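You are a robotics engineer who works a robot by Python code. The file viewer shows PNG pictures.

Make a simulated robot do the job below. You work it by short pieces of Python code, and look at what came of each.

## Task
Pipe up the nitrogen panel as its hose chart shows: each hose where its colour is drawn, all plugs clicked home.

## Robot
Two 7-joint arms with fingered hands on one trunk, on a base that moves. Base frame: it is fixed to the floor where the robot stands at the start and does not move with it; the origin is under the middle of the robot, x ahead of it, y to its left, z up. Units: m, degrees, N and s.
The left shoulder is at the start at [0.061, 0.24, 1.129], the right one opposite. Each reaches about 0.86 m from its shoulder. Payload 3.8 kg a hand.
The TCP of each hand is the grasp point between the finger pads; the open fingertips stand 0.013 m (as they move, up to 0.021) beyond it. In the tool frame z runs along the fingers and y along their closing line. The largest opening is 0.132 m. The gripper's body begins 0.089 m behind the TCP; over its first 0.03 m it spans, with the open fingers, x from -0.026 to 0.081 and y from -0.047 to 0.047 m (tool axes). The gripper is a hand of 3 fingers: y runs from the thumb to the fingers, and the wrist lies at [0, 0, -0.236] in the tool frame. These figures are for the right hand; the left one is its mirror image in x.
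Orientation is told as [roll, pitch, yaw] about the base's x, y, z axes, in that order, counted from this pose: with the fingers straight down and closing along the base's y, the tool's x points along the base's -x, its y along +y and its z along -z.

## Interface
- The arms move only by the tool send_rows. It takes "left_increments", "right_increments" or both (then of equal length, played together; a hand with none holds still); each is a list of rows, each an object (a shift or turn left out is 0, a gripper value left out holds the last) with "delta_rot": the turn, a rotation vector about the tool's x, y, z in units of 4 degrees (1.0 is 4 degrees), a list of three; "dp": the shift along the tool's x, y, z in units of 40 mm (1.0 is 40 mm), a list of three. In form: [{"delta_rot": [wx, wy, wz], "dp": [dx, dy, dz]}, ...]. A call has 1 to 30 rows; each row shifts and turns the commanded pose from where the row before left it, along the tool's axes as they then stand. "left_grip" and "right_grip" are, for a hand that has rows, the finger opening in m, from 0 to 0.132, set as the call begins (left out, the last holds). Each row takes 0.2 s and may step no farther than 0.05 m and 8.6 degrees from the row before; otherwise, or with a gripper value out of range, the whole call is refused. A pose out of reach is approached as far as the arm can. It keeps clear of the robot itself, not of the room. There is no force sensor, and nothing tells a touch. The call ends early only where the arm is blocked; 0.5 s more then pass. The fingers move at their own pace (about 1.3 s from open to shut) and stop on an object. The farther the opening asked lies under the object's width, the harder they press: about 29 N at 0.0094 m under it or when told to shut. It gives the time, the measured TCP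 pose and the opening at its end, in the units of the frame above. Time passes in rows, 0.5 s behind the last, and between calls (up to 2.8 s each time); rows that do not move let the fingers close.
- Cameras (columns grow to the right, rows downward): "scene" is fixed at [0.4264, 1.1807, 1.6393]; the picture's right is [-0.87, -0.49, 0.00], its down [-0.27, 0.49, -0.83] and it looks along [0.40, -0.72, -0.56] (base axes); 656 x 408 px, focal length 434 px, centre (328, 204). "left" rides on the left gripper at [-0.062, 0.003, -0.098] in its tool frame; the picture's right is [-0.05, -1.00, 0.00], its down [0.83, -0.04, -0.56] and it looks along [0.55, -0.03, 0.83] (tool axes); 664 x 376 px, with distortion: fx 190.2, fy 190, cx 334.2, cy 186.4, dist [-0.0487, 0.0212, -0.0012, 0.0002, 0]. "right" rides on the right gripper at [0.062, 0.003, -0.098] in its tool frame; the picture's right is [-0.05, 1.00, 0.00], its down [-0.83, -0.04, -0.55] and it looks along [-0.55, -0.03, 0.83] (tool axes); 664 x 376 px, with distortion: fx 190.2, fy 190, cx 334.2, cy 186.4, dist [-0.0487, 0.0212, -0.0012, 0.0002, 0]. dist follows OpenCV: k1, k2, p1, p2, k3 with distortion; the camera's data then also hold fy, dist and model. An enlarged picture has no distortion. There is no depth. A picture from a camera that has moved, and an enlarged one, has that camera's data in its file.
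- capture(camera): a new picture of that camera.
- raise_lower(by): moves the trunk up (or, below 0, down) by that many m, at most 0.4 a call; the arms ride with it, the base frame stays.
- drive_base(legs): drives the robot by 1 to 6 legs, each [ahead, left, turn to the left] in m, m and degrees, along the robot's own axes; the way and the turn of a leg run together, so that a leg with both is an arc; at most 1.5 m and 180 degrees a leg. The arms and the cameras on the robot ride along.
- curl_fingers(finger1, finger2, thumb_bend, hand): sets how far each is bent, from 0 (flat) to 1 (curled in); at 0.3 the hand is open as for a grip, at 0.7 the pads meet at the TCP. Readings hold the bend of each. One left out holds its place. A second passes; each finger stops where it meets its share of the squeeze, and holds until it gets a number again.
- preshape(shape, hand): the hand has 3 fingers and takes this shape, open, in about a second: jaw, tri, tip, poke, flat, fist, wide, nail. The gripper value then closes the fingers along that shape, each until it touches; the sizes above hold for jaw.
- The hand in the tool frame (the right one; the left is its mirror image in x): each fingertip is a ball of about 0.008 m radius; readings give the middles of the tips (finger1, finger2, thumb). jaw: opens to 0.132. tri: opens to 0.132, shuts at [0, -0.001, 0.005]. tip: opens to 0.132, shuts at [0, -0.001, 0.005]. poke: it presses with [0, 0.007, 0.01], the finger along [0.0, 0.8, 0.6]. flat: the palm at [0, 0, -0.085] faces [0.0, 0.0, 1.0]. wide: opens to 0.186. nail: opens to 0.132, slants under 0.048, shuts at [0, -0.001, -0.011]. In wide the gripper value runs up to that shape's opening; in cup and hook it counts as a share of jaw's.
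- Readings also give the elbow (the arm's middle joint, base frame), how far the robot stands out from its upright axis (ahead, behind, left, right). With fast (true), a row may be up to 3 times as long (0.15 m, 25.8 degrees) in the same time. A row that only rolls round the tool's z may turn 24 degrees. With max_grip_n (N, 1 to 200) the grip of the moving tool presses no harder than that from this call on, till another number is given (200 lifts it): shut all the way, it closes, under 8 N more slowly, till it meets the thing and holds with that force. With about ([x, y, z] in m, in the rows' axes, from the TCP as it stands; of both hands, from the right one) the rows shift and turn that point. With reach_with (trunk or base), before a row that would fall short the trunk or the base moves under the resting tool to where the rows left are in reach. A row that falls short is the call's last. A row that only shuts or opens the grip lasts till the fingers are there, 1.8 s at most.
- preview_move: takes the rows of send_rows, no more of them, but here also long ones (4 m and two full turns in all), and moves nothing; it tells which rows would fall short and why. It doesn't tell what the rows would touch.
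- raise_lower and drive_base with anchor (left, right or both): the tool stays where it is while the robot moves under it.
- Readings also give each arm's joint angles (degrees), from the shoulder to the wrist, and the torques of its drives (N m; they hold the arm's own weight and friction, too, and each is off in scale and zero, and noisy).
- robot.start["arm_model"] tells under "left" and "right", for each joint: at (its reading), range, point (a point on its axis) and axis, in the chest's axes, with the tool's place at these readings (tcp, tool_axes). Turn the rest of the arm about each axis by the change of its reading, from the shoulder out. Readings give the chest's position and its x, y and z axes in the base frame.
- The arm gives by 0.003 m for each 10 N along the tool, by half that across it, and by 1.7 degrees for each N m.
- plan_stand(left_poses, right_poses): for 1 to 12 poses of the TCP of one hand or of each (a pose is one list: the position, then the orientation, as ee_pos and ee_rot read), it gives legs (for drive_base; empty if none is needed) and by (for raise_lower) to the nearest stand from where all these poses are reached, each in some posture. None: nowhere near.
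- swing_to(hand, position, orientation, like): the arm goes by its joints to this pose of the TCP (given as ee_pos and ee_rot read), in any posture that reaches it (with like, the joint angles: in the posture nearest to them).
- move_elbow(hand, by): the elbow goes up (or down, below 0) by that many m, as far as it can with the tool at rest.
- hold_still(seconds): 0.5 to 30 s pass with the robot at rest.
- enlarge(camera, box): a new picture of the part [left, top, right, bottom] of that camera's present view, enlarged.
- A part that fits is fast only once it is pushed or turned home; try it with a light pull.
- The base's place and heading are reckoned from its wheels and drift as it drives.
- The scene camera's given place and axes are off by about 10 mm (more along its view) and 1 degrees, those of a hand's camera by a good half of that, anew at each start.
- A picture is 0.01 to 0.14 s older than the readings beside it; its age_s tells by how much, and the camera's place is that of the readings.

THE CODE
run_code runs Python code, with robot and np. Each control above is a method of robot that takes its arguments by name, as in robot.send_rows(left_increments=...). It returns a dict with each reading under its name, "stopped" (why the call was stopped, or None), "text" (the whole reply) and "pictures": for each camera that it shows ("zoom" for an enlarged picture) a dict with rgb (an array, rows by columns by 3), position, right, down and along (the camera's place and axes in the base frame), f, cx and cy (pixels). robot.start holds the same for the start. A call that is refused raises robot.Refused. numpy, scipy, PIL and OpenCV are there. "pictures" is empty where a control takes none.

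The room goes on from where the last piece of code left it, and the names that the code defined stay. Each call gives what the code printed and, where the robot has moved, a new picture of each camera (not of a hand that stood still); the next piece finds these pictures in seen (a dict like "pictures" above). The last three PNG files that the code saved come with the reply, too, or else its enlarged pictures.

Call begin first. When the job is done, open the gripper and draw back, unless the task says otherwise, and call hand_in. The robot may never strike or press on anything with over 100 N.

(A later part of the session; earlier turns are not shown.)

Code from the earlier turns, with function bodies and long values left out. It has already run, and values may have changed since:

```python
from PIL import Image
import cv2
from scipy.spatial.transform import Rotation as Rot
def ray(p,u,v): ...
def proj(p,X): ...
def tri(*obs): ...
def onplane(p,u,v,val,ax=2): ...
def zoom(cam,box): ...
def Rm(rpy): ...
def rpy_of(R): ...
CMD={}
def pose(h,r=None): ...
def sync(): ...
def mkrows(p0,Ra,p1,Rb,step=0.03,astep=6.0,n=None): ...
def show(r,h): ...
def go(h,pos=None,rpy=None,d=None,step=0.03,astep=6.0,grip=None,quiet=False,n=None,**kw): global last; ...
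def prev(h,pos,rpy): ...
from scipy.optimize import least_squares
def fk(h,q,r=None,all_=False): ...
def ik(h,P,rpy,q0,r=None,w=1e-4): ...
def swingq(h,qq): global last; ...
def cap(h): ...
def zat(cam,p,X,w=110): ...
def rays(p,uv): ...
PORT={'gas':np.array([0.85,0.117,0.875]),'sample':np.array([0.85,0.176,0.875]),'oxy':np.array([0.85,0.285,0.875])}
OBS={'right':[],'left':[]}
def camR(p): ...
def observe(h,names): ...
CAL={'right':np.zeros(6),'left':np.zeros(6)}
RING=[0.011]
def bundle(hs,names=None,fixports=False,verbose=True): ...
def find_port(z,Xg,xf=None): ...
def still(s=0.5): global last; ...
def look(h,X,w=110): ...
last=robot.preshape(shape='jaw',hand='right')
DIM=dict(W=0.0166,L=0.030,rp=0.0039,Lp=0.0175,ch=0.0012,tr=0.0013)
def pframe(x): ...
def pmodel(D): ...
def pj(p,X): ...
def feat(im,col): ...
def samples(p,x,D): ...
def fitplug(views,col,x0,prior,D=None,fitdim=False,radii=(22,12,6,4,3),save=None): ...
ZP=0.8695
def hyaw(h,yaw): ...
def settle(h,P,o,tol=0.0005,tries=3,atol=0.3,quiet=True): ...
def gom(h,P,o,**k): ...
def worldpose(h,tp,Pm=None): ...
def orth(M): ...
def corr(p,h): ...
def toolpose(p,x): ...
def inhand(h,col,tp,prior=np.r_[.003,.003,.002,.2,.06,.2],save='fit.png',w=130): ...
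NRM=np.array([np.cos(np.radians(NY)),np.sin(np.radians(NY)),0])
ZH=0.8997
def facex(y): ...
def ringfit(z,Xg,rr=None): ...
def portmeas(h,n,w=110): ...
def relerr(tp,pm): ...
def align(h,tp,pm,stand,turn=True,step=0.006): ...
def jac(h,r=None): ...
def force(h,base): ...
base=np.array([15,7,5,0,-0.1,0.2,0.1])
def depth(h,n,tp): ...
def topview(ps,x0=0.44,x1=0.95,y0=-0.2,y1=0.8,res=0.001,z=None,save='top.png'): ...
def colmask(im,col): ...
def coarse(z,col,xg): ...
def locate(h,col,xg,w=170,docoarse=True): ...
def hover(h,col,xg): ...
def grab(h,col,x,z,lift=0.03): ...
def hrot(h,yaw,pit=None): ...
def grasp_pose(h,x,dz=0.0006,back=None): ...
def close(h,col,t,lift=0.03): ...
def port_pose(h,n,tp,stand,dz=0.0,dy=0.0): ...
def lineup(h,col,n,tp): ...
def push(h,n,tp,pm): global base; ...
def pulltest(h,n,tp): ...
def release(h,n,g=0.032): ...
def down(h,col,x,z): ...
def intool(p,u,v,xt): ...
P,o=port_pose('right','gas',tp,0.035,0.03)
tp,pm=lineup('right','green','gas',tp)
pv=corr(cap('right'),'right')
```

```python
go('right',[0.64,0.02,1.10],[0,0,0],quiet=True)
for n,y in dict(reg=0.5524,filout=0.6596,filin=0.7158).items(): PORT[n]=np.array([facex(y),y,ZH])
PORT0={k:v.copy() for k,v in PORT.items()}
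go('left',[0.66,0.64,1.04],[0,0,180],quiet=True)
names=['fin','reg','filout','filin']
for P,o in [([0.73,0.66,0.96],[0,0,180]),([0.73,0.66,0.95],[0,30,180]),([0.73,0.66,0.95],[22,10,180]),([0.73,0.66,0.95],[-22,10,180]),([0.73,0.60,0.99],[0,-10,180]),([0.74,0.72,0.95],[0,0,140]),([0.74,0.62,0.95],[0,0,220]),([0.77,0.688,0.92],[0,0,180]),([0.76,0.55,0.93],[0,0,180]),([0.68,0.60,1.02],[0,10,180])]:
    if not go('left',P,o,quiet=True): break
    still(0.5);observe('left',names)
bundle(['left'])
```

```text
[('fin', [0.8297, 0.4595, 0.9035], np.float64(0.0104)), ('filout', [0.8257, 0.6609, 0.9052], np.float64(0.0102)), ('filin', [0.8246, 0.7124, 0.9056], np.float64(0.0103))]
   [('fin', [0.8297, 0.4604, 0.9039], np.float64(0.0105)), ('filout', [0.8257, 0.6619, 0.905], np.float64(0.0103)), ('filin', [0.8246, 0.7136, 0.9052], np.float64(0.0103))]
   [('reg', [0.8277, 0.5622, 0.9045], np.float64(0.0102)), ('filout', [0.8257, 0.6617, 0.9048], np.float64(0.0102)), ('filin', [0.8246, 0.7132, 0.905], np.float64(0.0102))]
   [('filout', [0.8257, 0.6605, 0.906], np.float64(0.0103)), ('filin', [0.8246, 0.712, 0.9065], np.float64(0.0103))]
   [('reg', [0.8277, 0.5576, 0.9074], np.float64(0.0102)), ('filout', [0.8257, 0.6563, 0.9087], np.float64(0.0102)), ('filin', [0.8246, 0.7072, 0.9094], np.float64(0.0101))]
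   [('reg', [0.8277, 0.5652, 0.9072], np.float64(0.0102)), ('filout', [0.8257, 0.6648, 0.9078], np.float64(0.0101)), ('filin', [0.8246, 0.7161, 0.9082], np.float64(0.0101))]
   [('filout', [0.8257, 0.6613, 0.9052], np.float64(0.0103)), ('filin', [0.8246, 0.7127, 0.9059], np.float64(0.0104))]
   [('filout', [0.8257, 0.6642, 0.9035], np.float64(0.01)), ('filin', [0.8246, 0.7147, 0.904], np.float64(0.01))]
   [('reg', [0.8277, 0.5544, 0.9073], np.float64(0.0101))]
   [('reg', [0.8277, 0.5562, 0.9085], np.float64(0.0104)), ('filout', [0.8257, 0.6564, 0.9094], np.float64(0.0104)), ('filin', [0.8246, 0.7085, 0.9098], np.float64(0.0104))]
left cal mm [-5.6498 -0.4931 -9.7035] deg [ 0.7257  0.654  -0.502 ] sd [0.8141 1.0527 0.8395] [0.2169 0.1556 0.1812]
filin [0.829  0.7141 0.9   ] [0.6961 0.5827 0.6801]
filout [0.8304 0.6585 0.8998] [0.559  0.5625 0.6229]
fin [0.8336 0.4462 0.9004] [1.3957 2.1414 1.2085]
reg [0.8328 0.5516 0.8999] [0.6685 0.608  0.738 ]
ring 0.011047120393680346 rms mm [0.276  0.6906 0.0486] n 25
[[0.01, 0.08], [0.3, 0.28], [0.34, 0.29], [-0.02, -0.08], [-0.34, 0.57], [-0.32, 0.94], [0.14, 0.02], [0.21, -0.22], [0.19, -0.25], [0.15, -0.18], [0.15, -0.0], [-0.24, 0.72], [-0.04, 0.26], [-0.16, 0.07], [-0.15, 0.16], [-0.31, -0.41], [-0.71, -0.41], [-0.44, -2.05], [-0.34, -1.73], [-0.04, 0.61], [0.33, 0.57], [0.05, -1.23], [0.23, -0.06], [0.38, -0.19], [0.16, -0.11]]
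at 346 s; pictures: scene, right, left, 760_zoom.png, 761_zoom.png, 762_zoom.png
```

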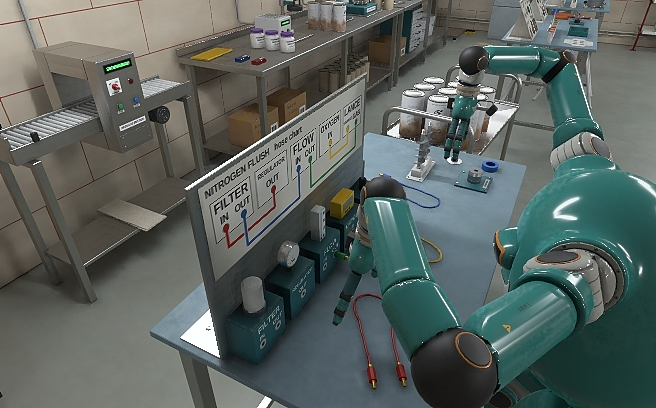

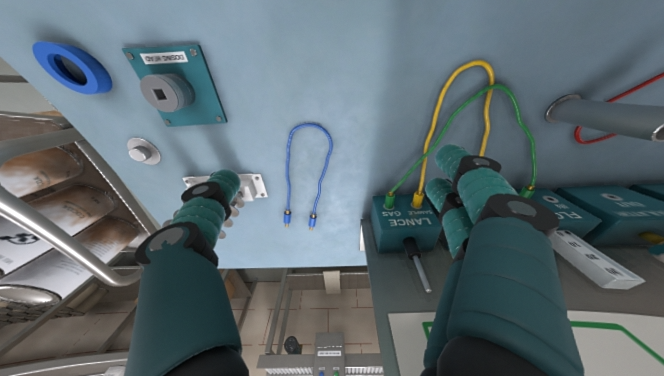

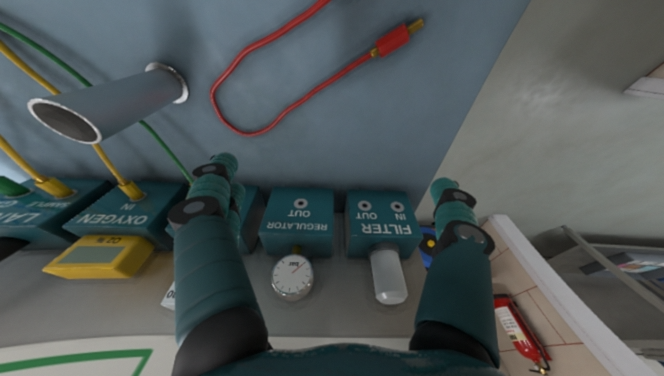

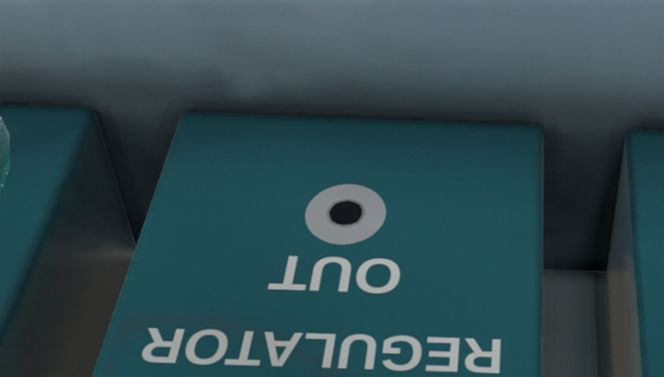

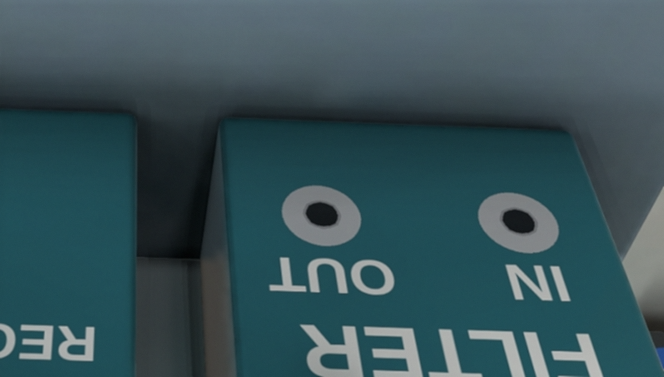

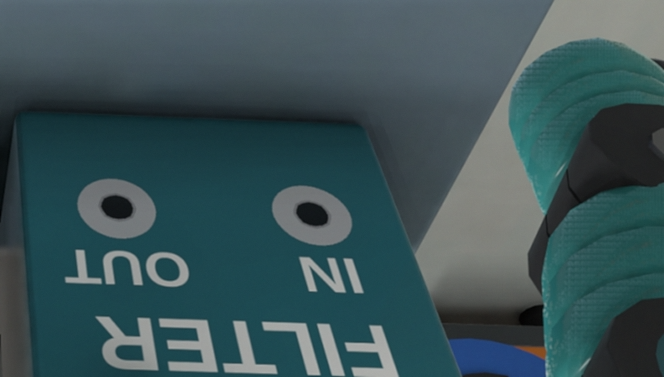

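```python
for P,o in [([0.75,0.62,0.94],[0,0,180]),([0.72,0.66,0.96],[0,0,125]),([0.73,0.64,0.96],[0,0,235]),([0.76,0.69,0.98],[0,-15,180]),([0.74,0.69,0.93],[0,25,180])]:
    if not go('left',P,o,quiet=True): break
    still(0.8);observe('left',names)
OFF=dict(gas=0,sample=.056,oxy=.163,fout=.270,fin=.326,reg=.433,filout=.540,filin=.596)
def bundle2(h,c0):
    obs=OBS[h];ts=sorted({o['t'] for o in obs})
    x0=np.r_[c0,0.8358,0.1186,0.8997,np.radians(1.07),0.01115,np.zeros(6*len(ts))]
    def f(x):
        c=x[:6];res=[];lat=np.array([-np.sin(x[9]),np.cos(x[9]),0])
        for o in obs:
            nz=x[11+6*ts.index(o['t']):][:6];R1=Rot.from_rotvec(nz[3:]).as_matrix()@o['R']
            R=R1@Rot.from_rotvec(c[3:]).as_matrix();pos=o['pos']+nz[:3]+R1@c[:3]
            v=R.T@(x[6:9]+lat*OFF[o['n']]-pos);res+=list((v[:2]/v[2]-o['xy'])/0.0006);res.append((o['rad']*np.linalg.norm(v)-x[10])/0.00006)
        nz=x[11:].reshape(-1,6)
        return np.r_[res,(nz[:,:3]/0.0007).ravel(),(nz[:,3:]/0.002).ravel(),c[:3]/0.006,c[3:]/0.012]
    s=least_squares(f,x0,x_scale=0.001,loss='soft_l1');x=s.x;sd=np.sqrt(np.diag(np.linalg.inv(s.jac.T@s.jac)))
    print(h,'cal',x[:3]*1e3,np.degrees(x[3:6]),'sd',sd[:3]*1e3,np.degrees(sd[3:6]));print(' gas',x[6:9],'yaw',np.degrees(x[9]),'ring',x[10],'rms',np.sqrt((s.fun[:3*len(obs)]**2).mean()),'noise',x[11:].reshape(-1,6).std(0))
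    return x
xr_=bundle2('right',CAL['right']);xl_=bundle2('left',CAL['left'])
```

```text
[('reg', [0.8328, 0.557, 0.8991], np.float64(0.0106)), ('filout', [0.8304, 0.659, 0.9006], np.float64(0.0105)), ('filin', [0.829, 0.7112, 0.9015], np.float64(0.0105))]
   [('fin', [0.8336, 0.4481, 0.8995], np.float64(0.0107)), ('reg', [0.8328, 0.5514, 0.8989], np.float64(0.0107)), ('filout', [0.8304, 0.6551, 0.9003], np.float64(0.0105))]
   [('reg', [0.8328, 0.561, 0.8943], np.float64(0.011)), ('filout', [0.8304, 0.6664, 0.8964], np.float64(0.0109)), ('filin', [0.829, 0.7205, 0.8977], np.float64(0.0109))]
   [('fin', [0.8336, 0.4556, 0.8998], np.float64(0.0105)), ('filout', [0.8304, 0.6626, 0.9025], np.float64(0.0105)), ('filin', [0.829, 0.7153, 0.904], np.float64(0.0104))]
   [('fin', [0.8336, 0.4587, 0.9026], np.float64(0.0107)), ('filout', [0.8304, 0.6644, 0.9033], np.float64(0.0105)), ('filin', [0.829, 0.7173, 0.9037], np.float64(0.0105))]
right cal [ 0.1865 -1.3062  1.958 ] [-0.7013 -0.03   -0.5236] sd [0.8339 0.8139 0.8516] [0.1242 0.1461 0.1443]
 gas [0.835  0.1191 0.9002] yaw 0.6519441148125363 ring 0.01117983443502525 rms 0.5296149571323542 noise [0.0005 0.0005 0.0004 0.0007 0.0007 0.0006]
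left cal [ -3.7606  -2.9888 -10.4199] [ 0.2985  0.3855 -0.1342] sd [0.676  0.803  0.8411] [0.1165 0.1174 0.1342]
 gas [0.8365 0.119  0.8997] yaw 0.6879133811012281 ring 0.011100236433668469 rms 0.5073665184413091 noise [0.0003 0.0005 0.0007 0.0005 0.0007 0.0008]
at 362 s; pictures: scene, left, 795_zoom.png, 796_zoom.png, 797_zoom.png
```

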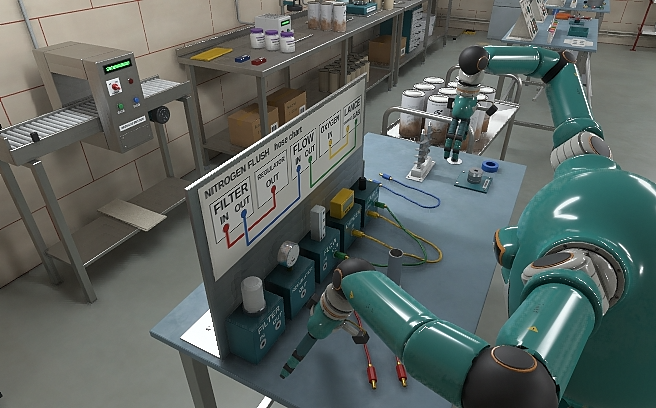

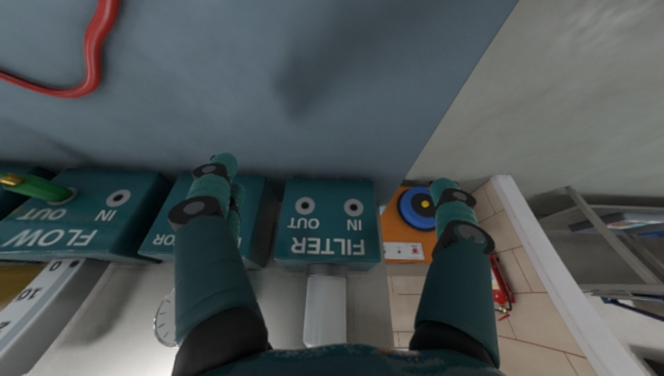

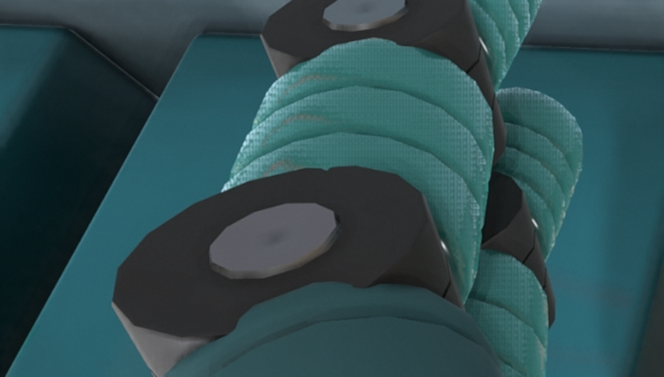

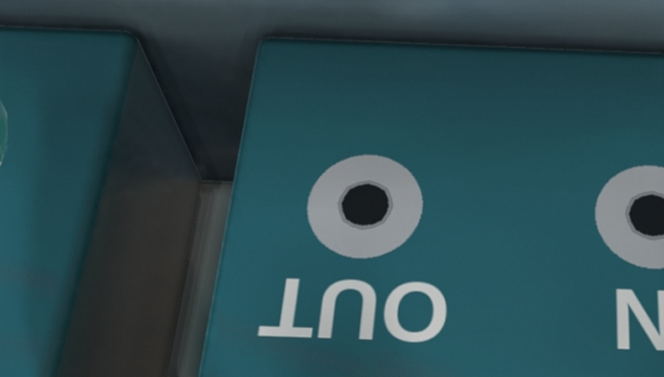

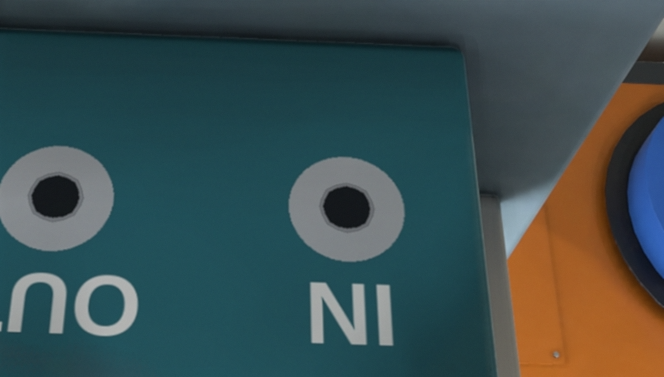

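```python
CAL['right']=xr_[:6].copy();CAL['left']=xl_[:6].copy();RING[0]=0.01115
NY=0.68;NRM=np.array([np.cos(np.radians(NY)),np.sin(np.radians(NY)),0]);LAT=np.array([-NRM[1],NRM[0],0]);ZH=0.8999
for n in OFF: PORT[n]=np.array([0.8359,0.119,ZH])+LAT*OFF[n]
print(PORT)
go('left',[0.73,0.60,1.05],[0,0,180],quiet=True);still(0.5)
ga=look('left',[0.86,0.615,1.0],230)
go('left',[0.73,0.60,0.96],[0,15,180],quiet=True);still(0.5)
gb=look('left',[0.86,0.615,1.0],230)
Image.fromarray(np.concatenate([ga['rgb'],gb['rgb']],0)).save('t.png')
```

```text
{'gas': array([0.8359, 0.119 , 0.8999]), 'sample': array([0.8352, 0.175 , 0.8999]), 'oxy': array([0.834 , 0.282 , 0.8999]), 'fout': array([0.8327, 0.389 , 0.8999]), 'fin': array([0.832 , 0.445 , 0.8999]), 'reg': array([0.8308, 0.552 , 0.8999]), 'filout': array([0.8295, 0.659 , 0.8999]), 'filin': array([0.8288, 0.715 , 0.8999])}
at 366 s; pictures: scene, left, t.png
```

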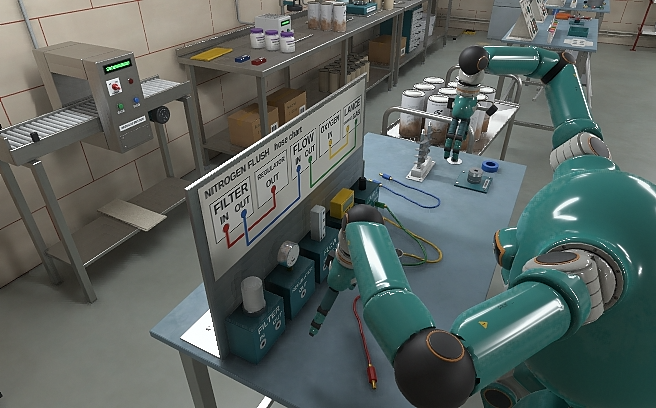

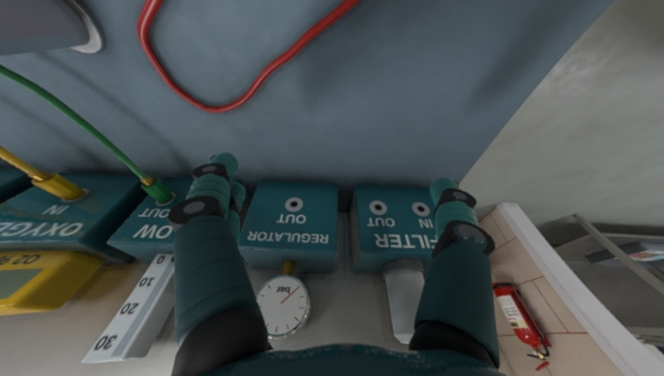

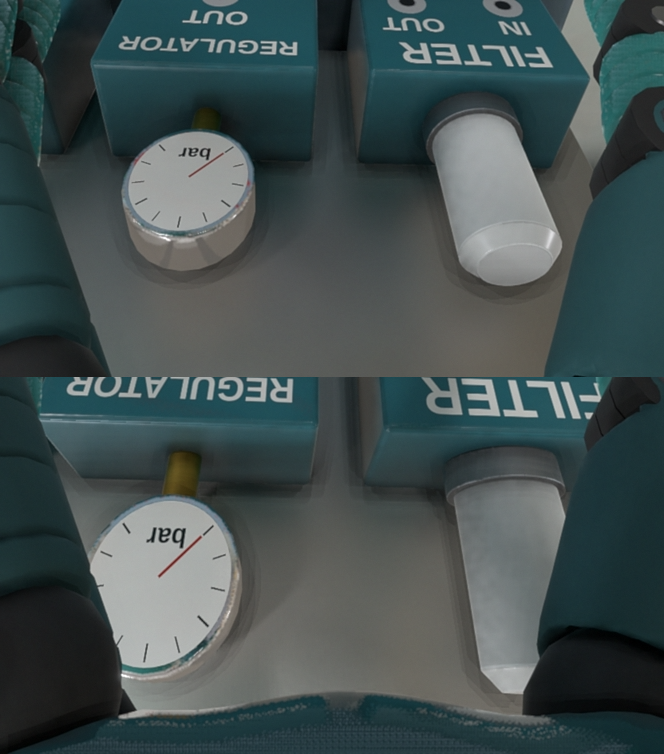

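```python
print('gauge hub',tri((ga,189,177),(gb,159,200)),'radius',64/ga['f']*((np.array([0.855,0.552,1.01])-ga['position'])@ga['along']))
print('bowl base front',onplane(ga,473,92,0.962),'top centre',onplane(ga,514,262,0.687,1),'r',50/ga['f']*((np.array([0.87,0.687,1.03])-ga['position'])@ga['along']))
go('left',[0.70,0.66,1.0],[0,0,205],quiet=True);still(0.5)
ps=robot.capture(camera='scene')['pictures']['scene']
zz=zat('scene',ps,pose('left')[0]+[0,0,0.10],190)
pm_,R_=pose('left');im=zz['rgb'].copy()
for xx in(-0.06,0,0.03,0.05):
    uv=pj(zz,np.array([pm_+R_@np.array([xx,0,z_]) for z_ in(0,-0.05,-0.1,-0.15,-0.236)])-[0,0,0.024])
    for u in uv: cv2.circle(im,(int(u[0]),int(u[1])),2,(255,0,255),-1)
Image.fromarray(im).save('t.png')
```

```text
gauge hub (array([0.8496, 0.5535, 1.0075]), array([0.0002, 0.0002])) radius 0.027088656979104384
bowl base front [0.8373 0.6835 0.962 ] top centre [0.8611 0.687  1.0336] r 0.020789367640389193
at 367 s; pictures: scene, left, t.png
```

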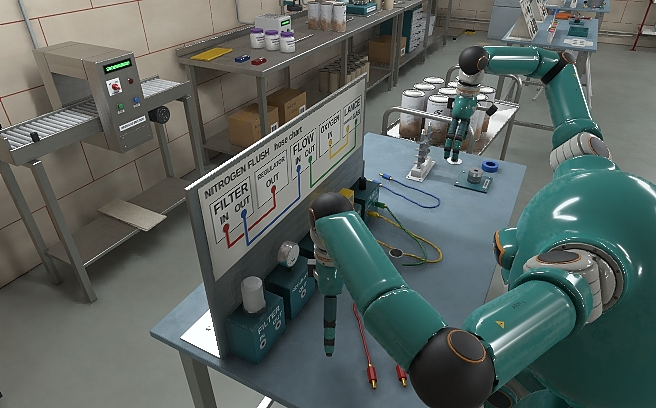

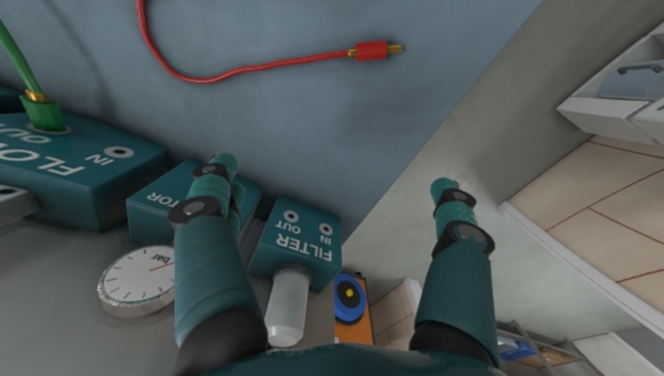

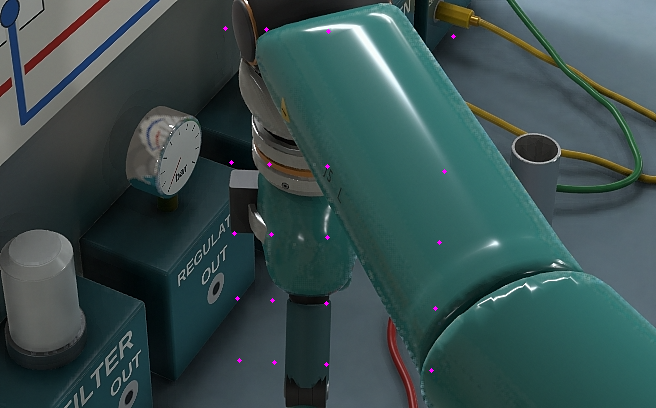

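```python
go('left',[0.62,0.60,1.04],[0,-10,180],quiet=True);still(0.5)
pl=corr(cap('left'),'left');topview(pl,y1=0.9,y0=0.25,x0=0.40)
```

```text
at 369 s; pictures: scene, left, top.png
```

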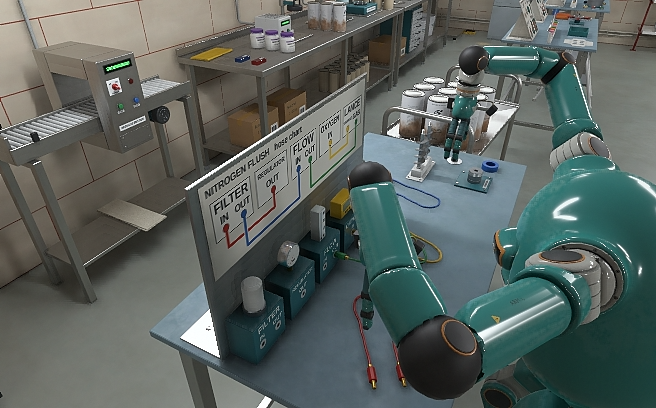

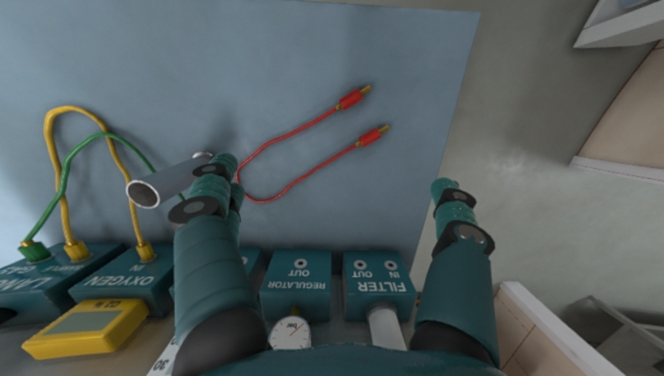

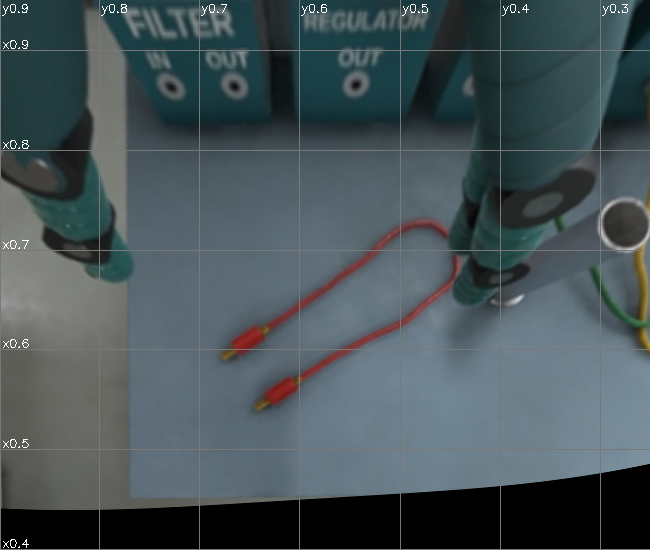

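```python
go('right',[0.60,0.26,1.10],[0,0,60],quiet=True)
xr1=np.r_[0.601,0.664,ZP,np.radians(122),0,0]
go('left',[0.62,0.64,1.0],[0,0,240],quiet=True)
P,o=grasp_pose('left',xr1);prev('left',P,o)
xr1,zr1=hover('left','red',xr1)
```

```text
every row is in reach
left fingertips at the last pose, as now bent (base frame): [[0.681, 0.675, 0.872], [0.668, 0.695, 0.873], [0.548, 0.606, 0.867]]
fit red front [0.602  0.6659 0.8693] ypr [123.3  -0.2   2.2] sd [0.19 0.26 0.38] [0.4 0.7 3.1] n 100 med px 0.26 {}
fit red front [0.6034 0.6648 0.8692] ypr [123.    0.2   8.1] sd [0.21 0.32 0.39] [0.2 0.7 2. ] n 121 med px 0.39 {}
left t 378.9 pos [0.6139, 0.6467, 0.8976] rot [2.5, 2.0, -56.7] gap 0.0363 stopped None
   q [72.2, 105.0, -57.6, 136.2, 93.1, -76.8, 86.0]
at 379 s; pictures: scene, right, left, fit.png
```

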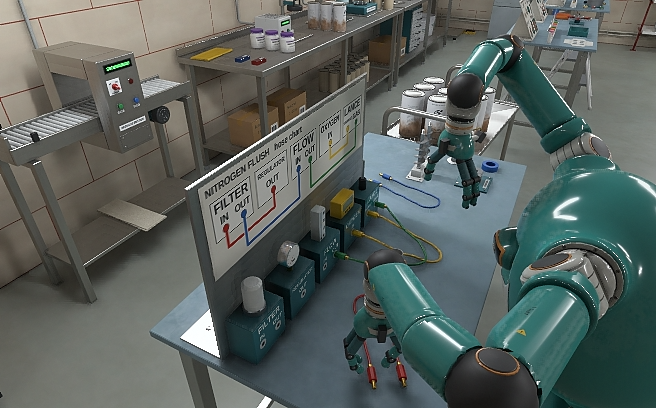

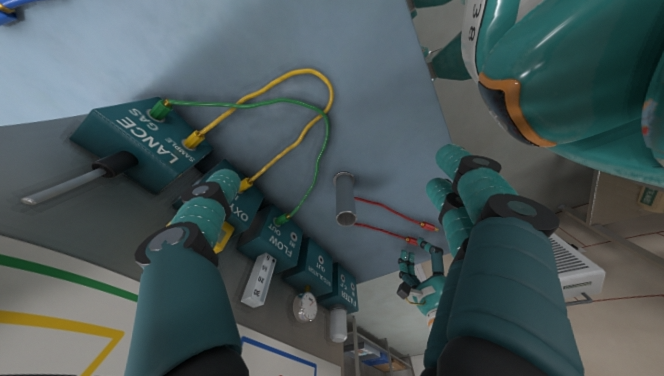

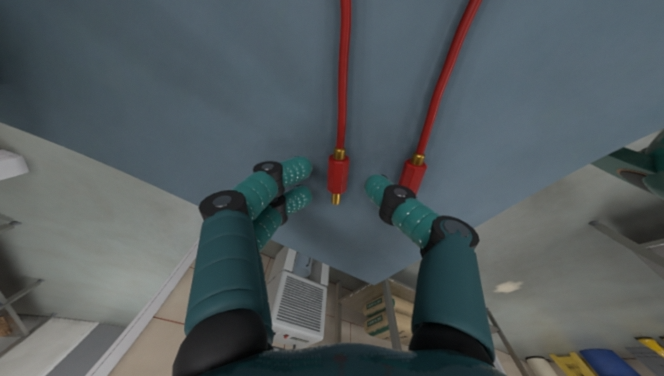

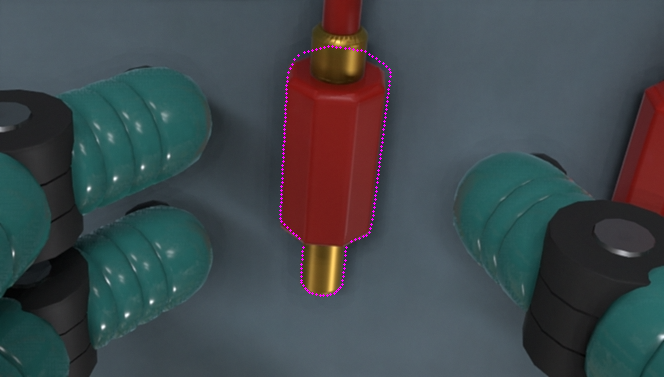

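```python
t=down('left','red',xr1,zr1)
zt=look('left',xr1[:3],140)
for pz in (0.003,): fitplug([zt],'red',worldpose('left',t,zt['tool']),np.r_[.005,.005,pz,.2,.01,.1],save='fit0.png')
if t is not None: tp=close('left','red',t)
```

```text
fit red front [0.6029 0.6667 0.8688] ypr [123.4  -0.5   0.7] sd [0.15 0.21 0.28] [0.2 0.5 1.8] n 139 med px 0.35 {}
last step mm [-0.4  0.1 -4.6]
   [-0.6 -1.4  1.6] Fz 0.9
   [ 0.8 -2.1  0.3] Fz 1.3
   [ 0.5 -1.9  0. ] Fz -0.4
   [-0.9 -0.6  0.1] Fz -2.6
   [-0.9 -0.7  0.5] Fz -3.0
   [-0.8 -0.6  0.5] Fz -5.4
fit red front [0.6031 0.6669 0.8687] ypr [123.4  -0.5  -1.9] sd [0.17 0.21 0.28] [0.2 0.5 1.7] n 144 med px 0.43 {}
before closing, in tool [22.   0.3  7.5]
fit red front [0.6028 0.6673 0.8679] ypr [123.3  -0.3  -0.6] sd [0.17 0.22 0.32] [0.2 0.4 1.4] n 141 med px 0.21 {}
0.0111 [[-0.0121, 0.01, 0.0057], [0.0121, 0.0124, 0.0044], [0.0006, -0.0157, 0.0035]]
gap 0.0111 [[-0.0121, 0.01, 0.0057], [0.0126, 0.0126, 0.005], [-0.0006, -0.0143, 0.0034]]
fit red front [0.6013 0.6658 0.8969] ypr [128.2   1.4   2.6] sd [0.27 0.36 0.5 ] [0.2 0.7 1.3] n 105 med px 0.28 {}
   in tool mm [23.7 -2.9  7.5] axis [ 0.996 -0.089  0.008]  cam-tool vs reading [ 1.7  1.1 -0. ] vs cmd [1.6 1.6 1.8]
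at 388 s; pictures: scene, left, fit0.png, fit.png
```

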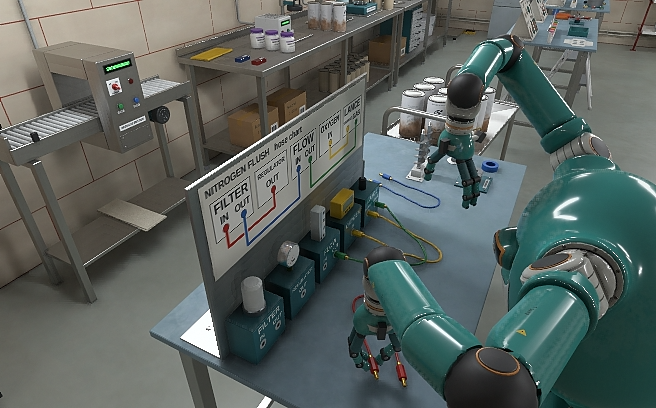

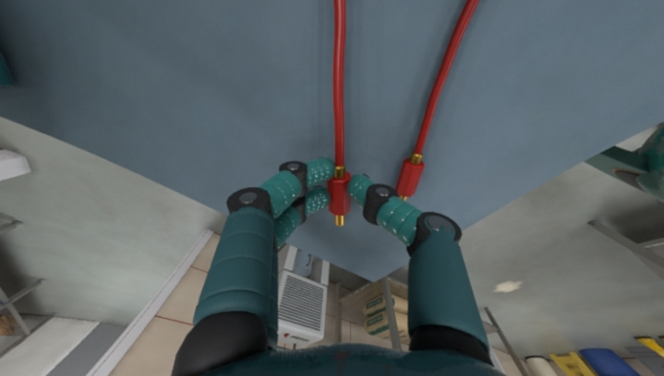

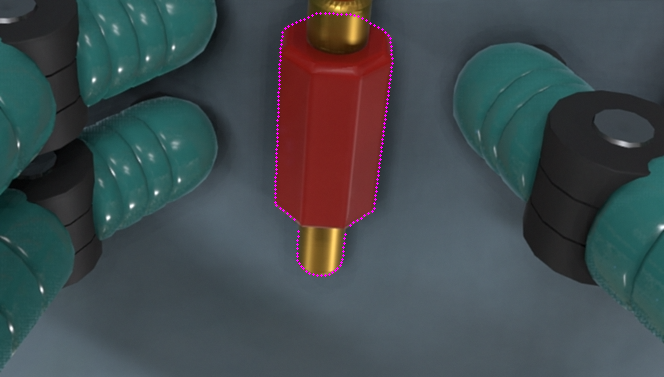

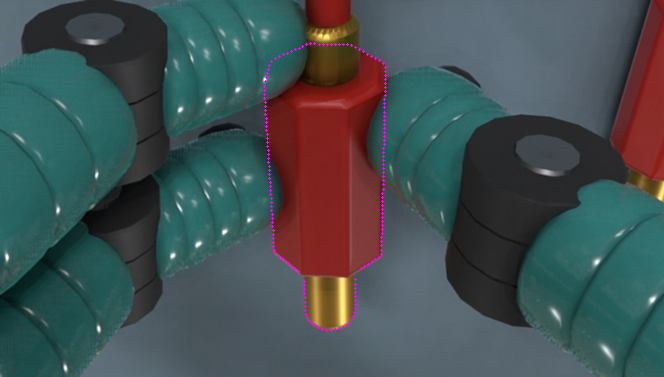

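```python
def mon(X=(0.63,0.52,0.87),w=170,save='mon.png'):
    z=look('right',np.array(X),w);Image.fromarray(z['rgb']).save(save);return z
go('left',[0.61,0.79,0.905],hrot('left',100),step=0.015,astep=4,quiet=True);mon(save='m0.png')
go('left',[0.70,0.77,0.915],hrot('left',60),step=0.015,astep=4,quiet=True);mon(save='m1.png')
go('left',[0.755,0.68,0.915],hrot('left',20),step=0.015,astep=4);mon(save='m2.png')
```

```text
left t 399.2 pos [0.7559, 0.6811, 0.9157] rot [2.5, 2.0, -159.8] gap 0.0111 stopped None
   err mm [0.9 1.1 0.7] deg [0.  0.  0.2] q [79.8, 90.4, -58.4, 103.5, 96.3, -82.9, -36.5]
at 399 s; pictures: scene, left, m0.png, m1.png, m2.png
```

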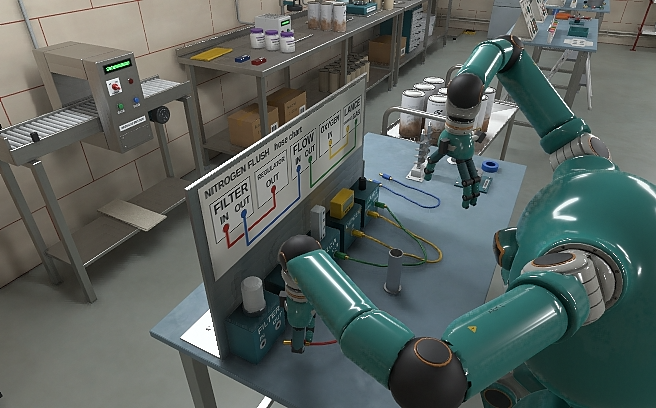

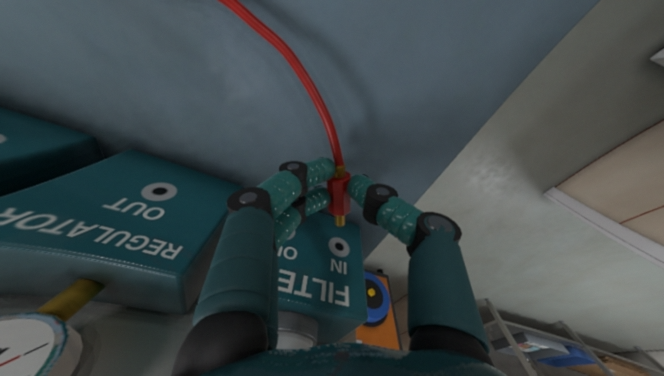

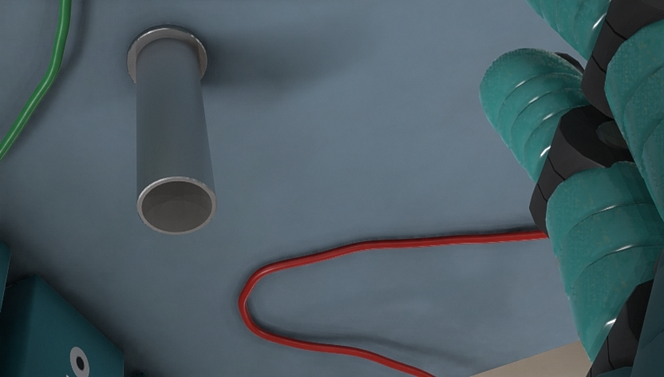

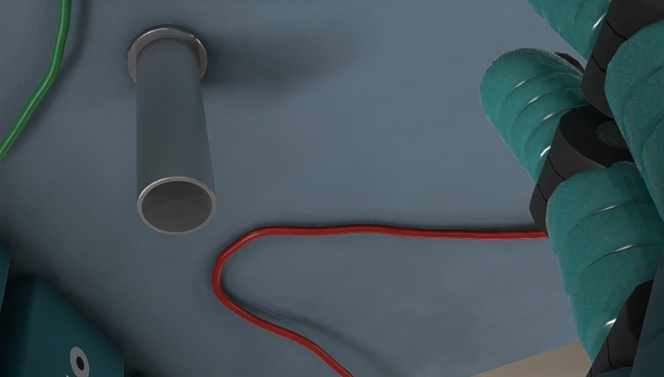

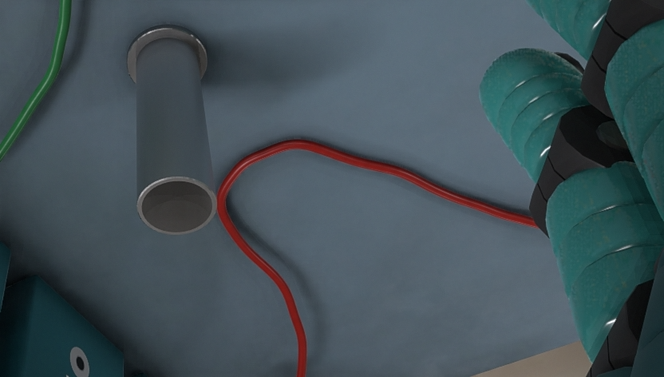

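```python
LEAN=0.0
def port_pose(h,n,tp,stand,dz=0.0,dy=0.0):
    R=Rm(hrot(h,NY));ax=R@tp[1][:,0];v=np.cross(ax,NRM);R=Rot.from_rotvec(v/np.linalg.norm(v)*np.arcsin(np.linalg.norm(v))).as_matrix()@R
    R=Rot.from_rotvec(-np.radians(LEAN)*NRM).as_matrix()@R
    tip=tp[0]+tp[1][:,0]*DIM['Lp'];return PORT[n]-NRM*stand+LAT*dy+[0,0,dz]-R@tip,rpy_of(R)
LEAN=19
P,o=port_pose('left','reg',tp,0.022,0.012,0.06);print(P,o)
go('left',P,o,step=0.012,astep=3,quiet=True);mon(save='m0.png')
P,o=port_pose('left','reg',tp,0.022,0.004,0.0)
go('left',P,o,step=0.008);mon(save='m1.png')
```

```text
[0.7681 0.6132 0.919 ] [ 21.4967   2.3008 176.0988]
left t 404.0 pos [0.7706, 0.553, 0.9109] rot [21.4, 2.2, 176.2] gap 0.0111 stopped None
   err mm [ 1.7931 -0.2221 -0.0963] deg [0.1032 0.0941 0.105 ] q [77.5, 80.0, -54.9, 101.3, 107.0, -74.7, -57.0]
at 404 s; pictures: scene, left, m0.png, m1.png
```

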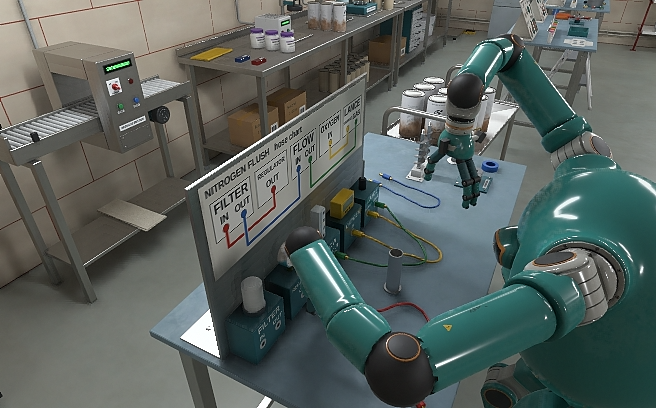

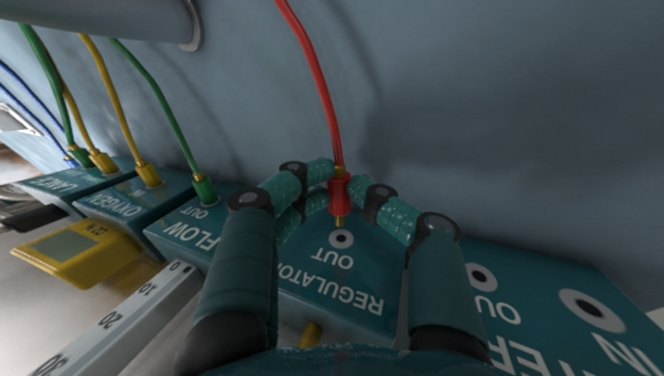

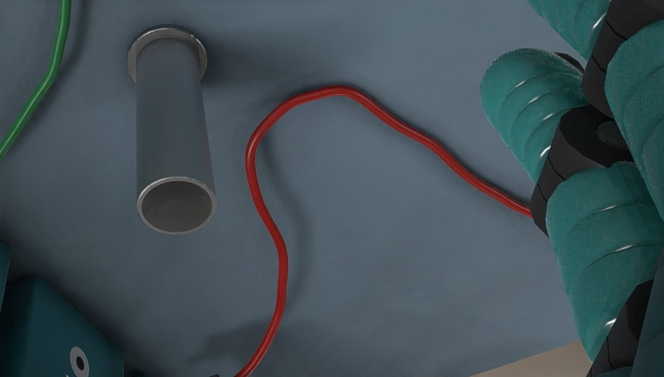

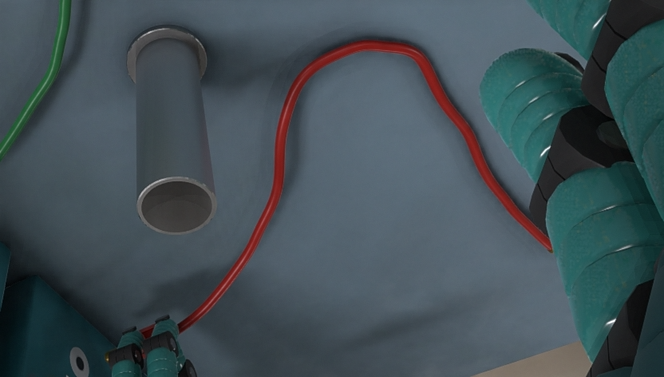

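```python
print(last['left_elbow'])
tp,pm=lineup('left','red','reg',tp)
```

```text
[0.5175, 0.8062, 1.1357]
fit red front [0.794  0.5516 0.898 ] ypr [  0.7   0.  -17.6] sd [0.4  0.14 0.36] [0.3 0.6 1.2] n 108 med px 0.35 {}
   in tool mm [24.3 -2.9  7.4] axis [ 0.996 -0.089  0.009]  cam-tool vs reading [-0.   0.5 -1.3] vs cmd [ 0.7  0.1 -2. ]
port reg [0.8312 0.5522 0.8995] range est mm [ 0.   1.4 -0.1] n 120 res 0.021
   tip rel. port mm [-21.2  -0.2  -1.4] yaw,pitch [-0.  0.]
left t 406.0 pos [0.7792, 0.5534, 0.9069] rot [21.4, 2.2, 176.1] gap 0.0111 stopped None
   err mm [-0.7992 -0.1653 -1.5284] deg [0.1032 0.094  0.005 ] q [78.0, 78.3, -55.1, 98.8, 106.5, -75.5, -58.0]
port reg [0.8307 0.552  0.8999] range est mm [ 0.  -0.2 -0.2] n 106 res 0.024
   tip rel. port mm [-12.    0.1   1.2] yaw,pitch [0. 0.]
left t 407.1 pos [0.7892, 0.5534, 0.907] rot [21.6, 2.2, 176.2] gap 0.0111 stopped None
   err mm [ 0.1641 -0.1788 -0.241 ] deg [-0.0962  0.1075  0.0972] q [78.5, 76.8, -55.2, 96.1, 106.2, -76.2, -59.1]
port reg [0.8311 0.5528 0.8992] range est mm [ 0.   1.3 -0.6] n 105 res 0.023
   tip rel. port mm [-1.5  0.2 -0.7] yaw,pitch [ 0.  -0.1]
at 408 s; pictures: scene, left, fit.png
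```

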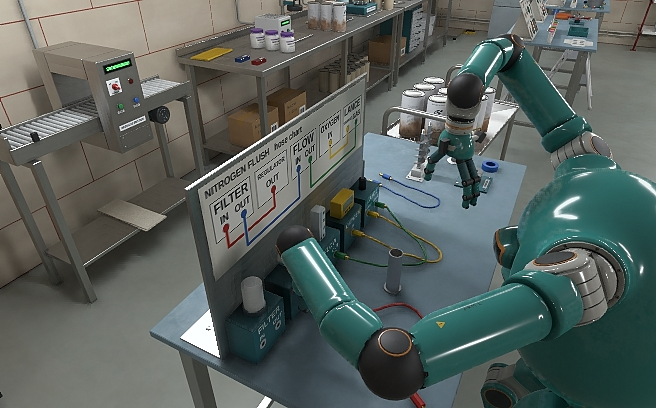

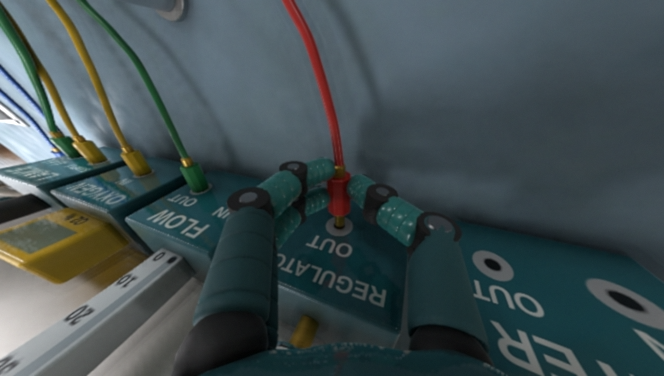

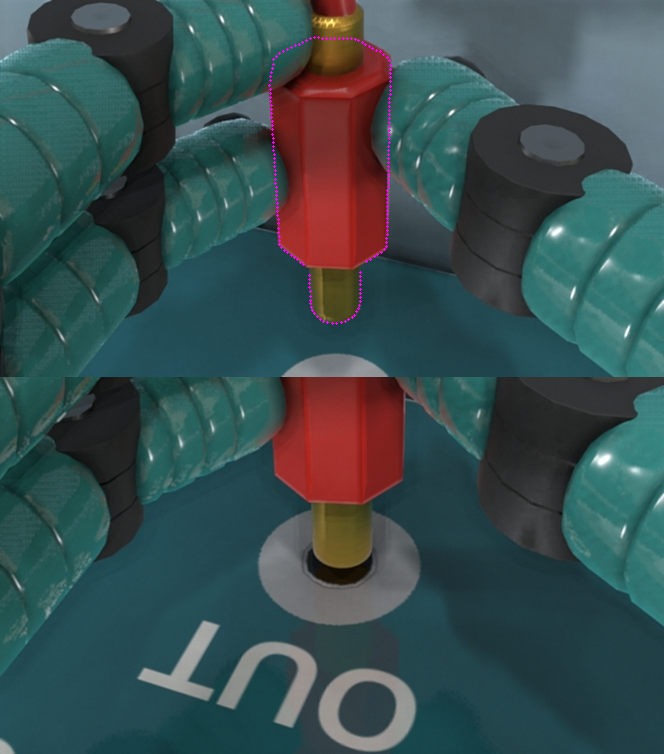

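```python
ok=push('left','reg',tp,pm)
mon((0.81,0.57,0.98),130)
```

```text
tip rel. port mm [-1.5  0.2 -0.7] yaw,pitch [ 0.  -0.1]
  cmd depth 3.5 x 0.794 gap 13.5 F [ 0.9 -0.3]
  cmd depth 6.5 x 0.7966 gap 11.2 F [ 1.7 -0. ]
  cmd depth 9.5 x 0.7968 gap 9.9 F [ 3.5 -0.2]
  cmd depth 11.0 x 0.7991 gap 7.4 F [ 3.  -0.4]
  cmd depth 12.5 x 0.8008 gap 6.0 F [ 3.  -0.2]
  cmd depth 14.0 x 0.8026 gap 5.3 F [ 5.5 -0.7]
  cmd depth 15.5 x 0.803 gap 4.5 F [ 7.4 -1.3]
  cmd depth 17.0 x 0.8045 gap 3.3 F [10.  -1.7]
  cmd depth 18.5 x 0.805 gap 2.8 F [11.3 -2.1]
  cmd depth 20.0 x 0.8066 gap None F [10.1 -1.8]
  cmd depth 21.5 x 0.8088 gap -1.3 F [ 9.7 -1.7]
  cmd depth 23.0 x 0.809 gap -1.3 F [12.  -2.5]
  cmd depth 24.5 x 0.8091 gap -1.3 F [14.5 -3.4]
  cmd depth 26.0 x 0.8093 gap -1.4 F [17.  -3.4]
  cmd depth 27.5 x 0.8091 gap -1.2 F [19.9 -4.2]
at 416 s; pictures: scene, left, mon.png
```

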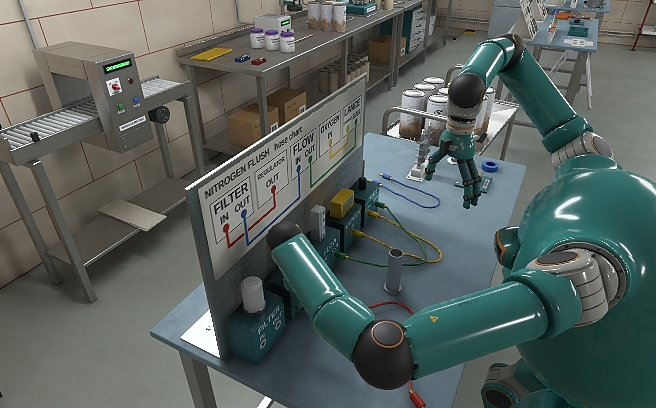

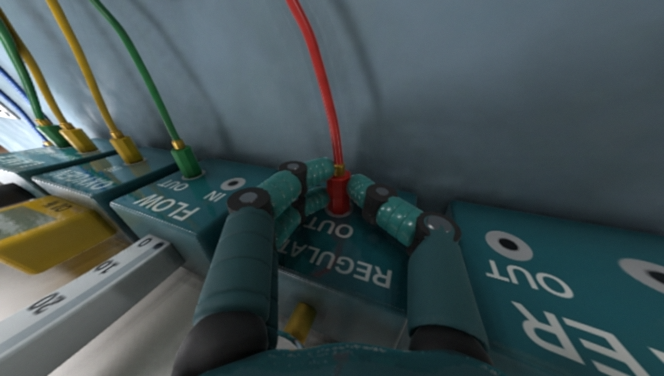

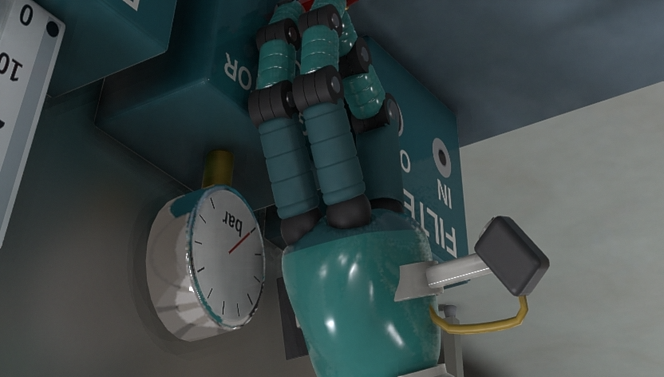

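```python
def release(h,n,g=0.032):
    go(h,grip=g,quiet=True);still(0.5);print('open',last[h+'_finger_gap'],force(h,base).round(1))
    go(h,d=-NRM*0.007,quiet=True);go(h,d=-CMD[h][1][:,2]*0.04,step=0.01,quiet=True);still(0.5)
    z=look(h,PORT[n]-NRM*0.012,130);Image.fromarray(z['rgb']).save('rel.png');return z
pulltest('left','reg',tp);z_=release('left','reg')
go('left',[0.74,0.60,1.0],[0,0,180],quiet=True)
go('left',[0.61,0.64,1.04],[0,-12,180],grip=0.12,quiet=True);still(0.8)
pl=corr(cap('left'),'left');topview(pl,y1=0.9,y0=0.25,x0=0.40)
```

```text
pull [-5.9  1.4] x 0.8088 gap -1.0
rest [ 1.8 -0.3] x 0.8091
open 0.0329 [-0.3  0.3]
at 429 s; pictures: scene, left, rel.png, top.png
```

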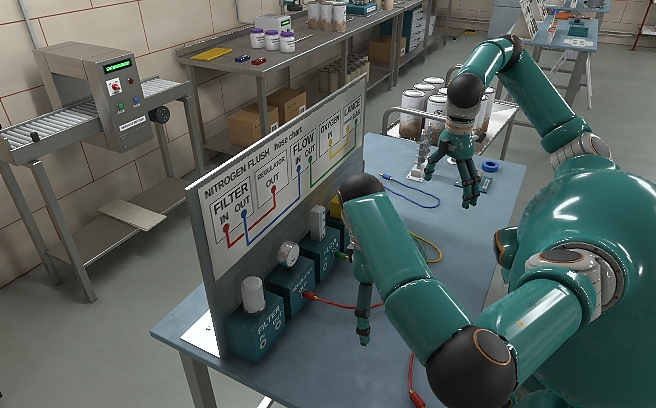

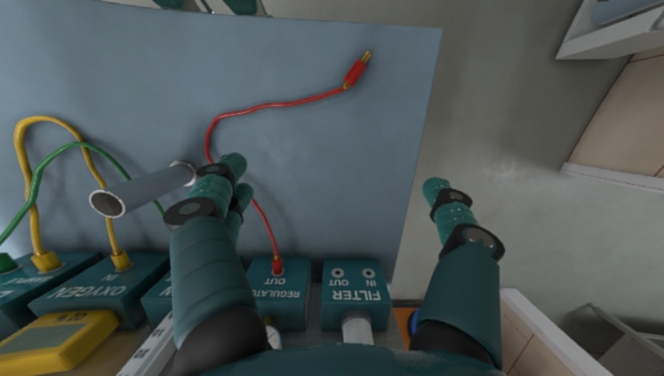

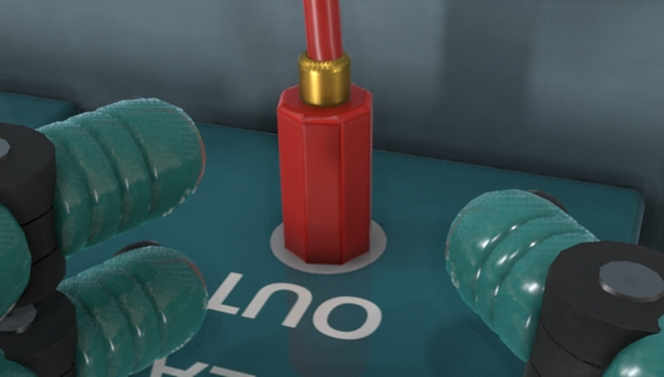

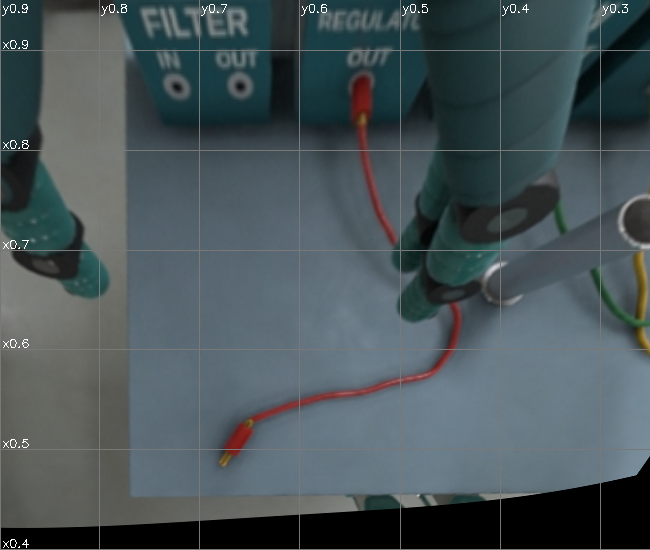

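```python
xr2=np.r_[0.497,0.669,ZP,np.radians(147),0,0]
go('left',[0.58,0.67,1.0],[0,0,260],quiet=True)
P,o=grasp_pose('left',xr2);prev('left',P+[0,0,0.06],o);prev('left',P,o)
print(ik('left',P,o,last['left_joint angles']))
```

```text
left hand would fall short: row 7, 8, 9 (row 7: joint 2, 4 at its end (1 is at the shoulder); short by 0.012 m and 7.0 degrees; the last pose is in reach with the trunk moved by 0.05 m; with reach_with the robot looks for a place from which the rows are in reach)
left fingertips at the last pose, as now bent (base frame): [[0.563, 0.708, 0.932], [0.543, 0.721, 0.934], [0.478, 0.6, 0.929]]
left hand would fall short: row 6, 7, 8, 9 (row 6: joint 2, 4 at its end (1 is at the shoulder); short by 0.009 m and 4.0 degrees; the last pose is in reach with the trunk moved by 0.05 m; with reach_with the robot looks for a place from which the rows are in reach)
left fingertips at the last pose, as now bent (base frame): [[0.563, 0.708, 0.872], [0.543, 0.721, 0.874], [0.478, 0.599, 0.869]]
(array([  5.4696, 147.    , -19.1978, 144.    , 110.8862, -30.4515,  96.2064]), np.float64(0.08499255990366404))
at 432 s; pictures: scene, left
```

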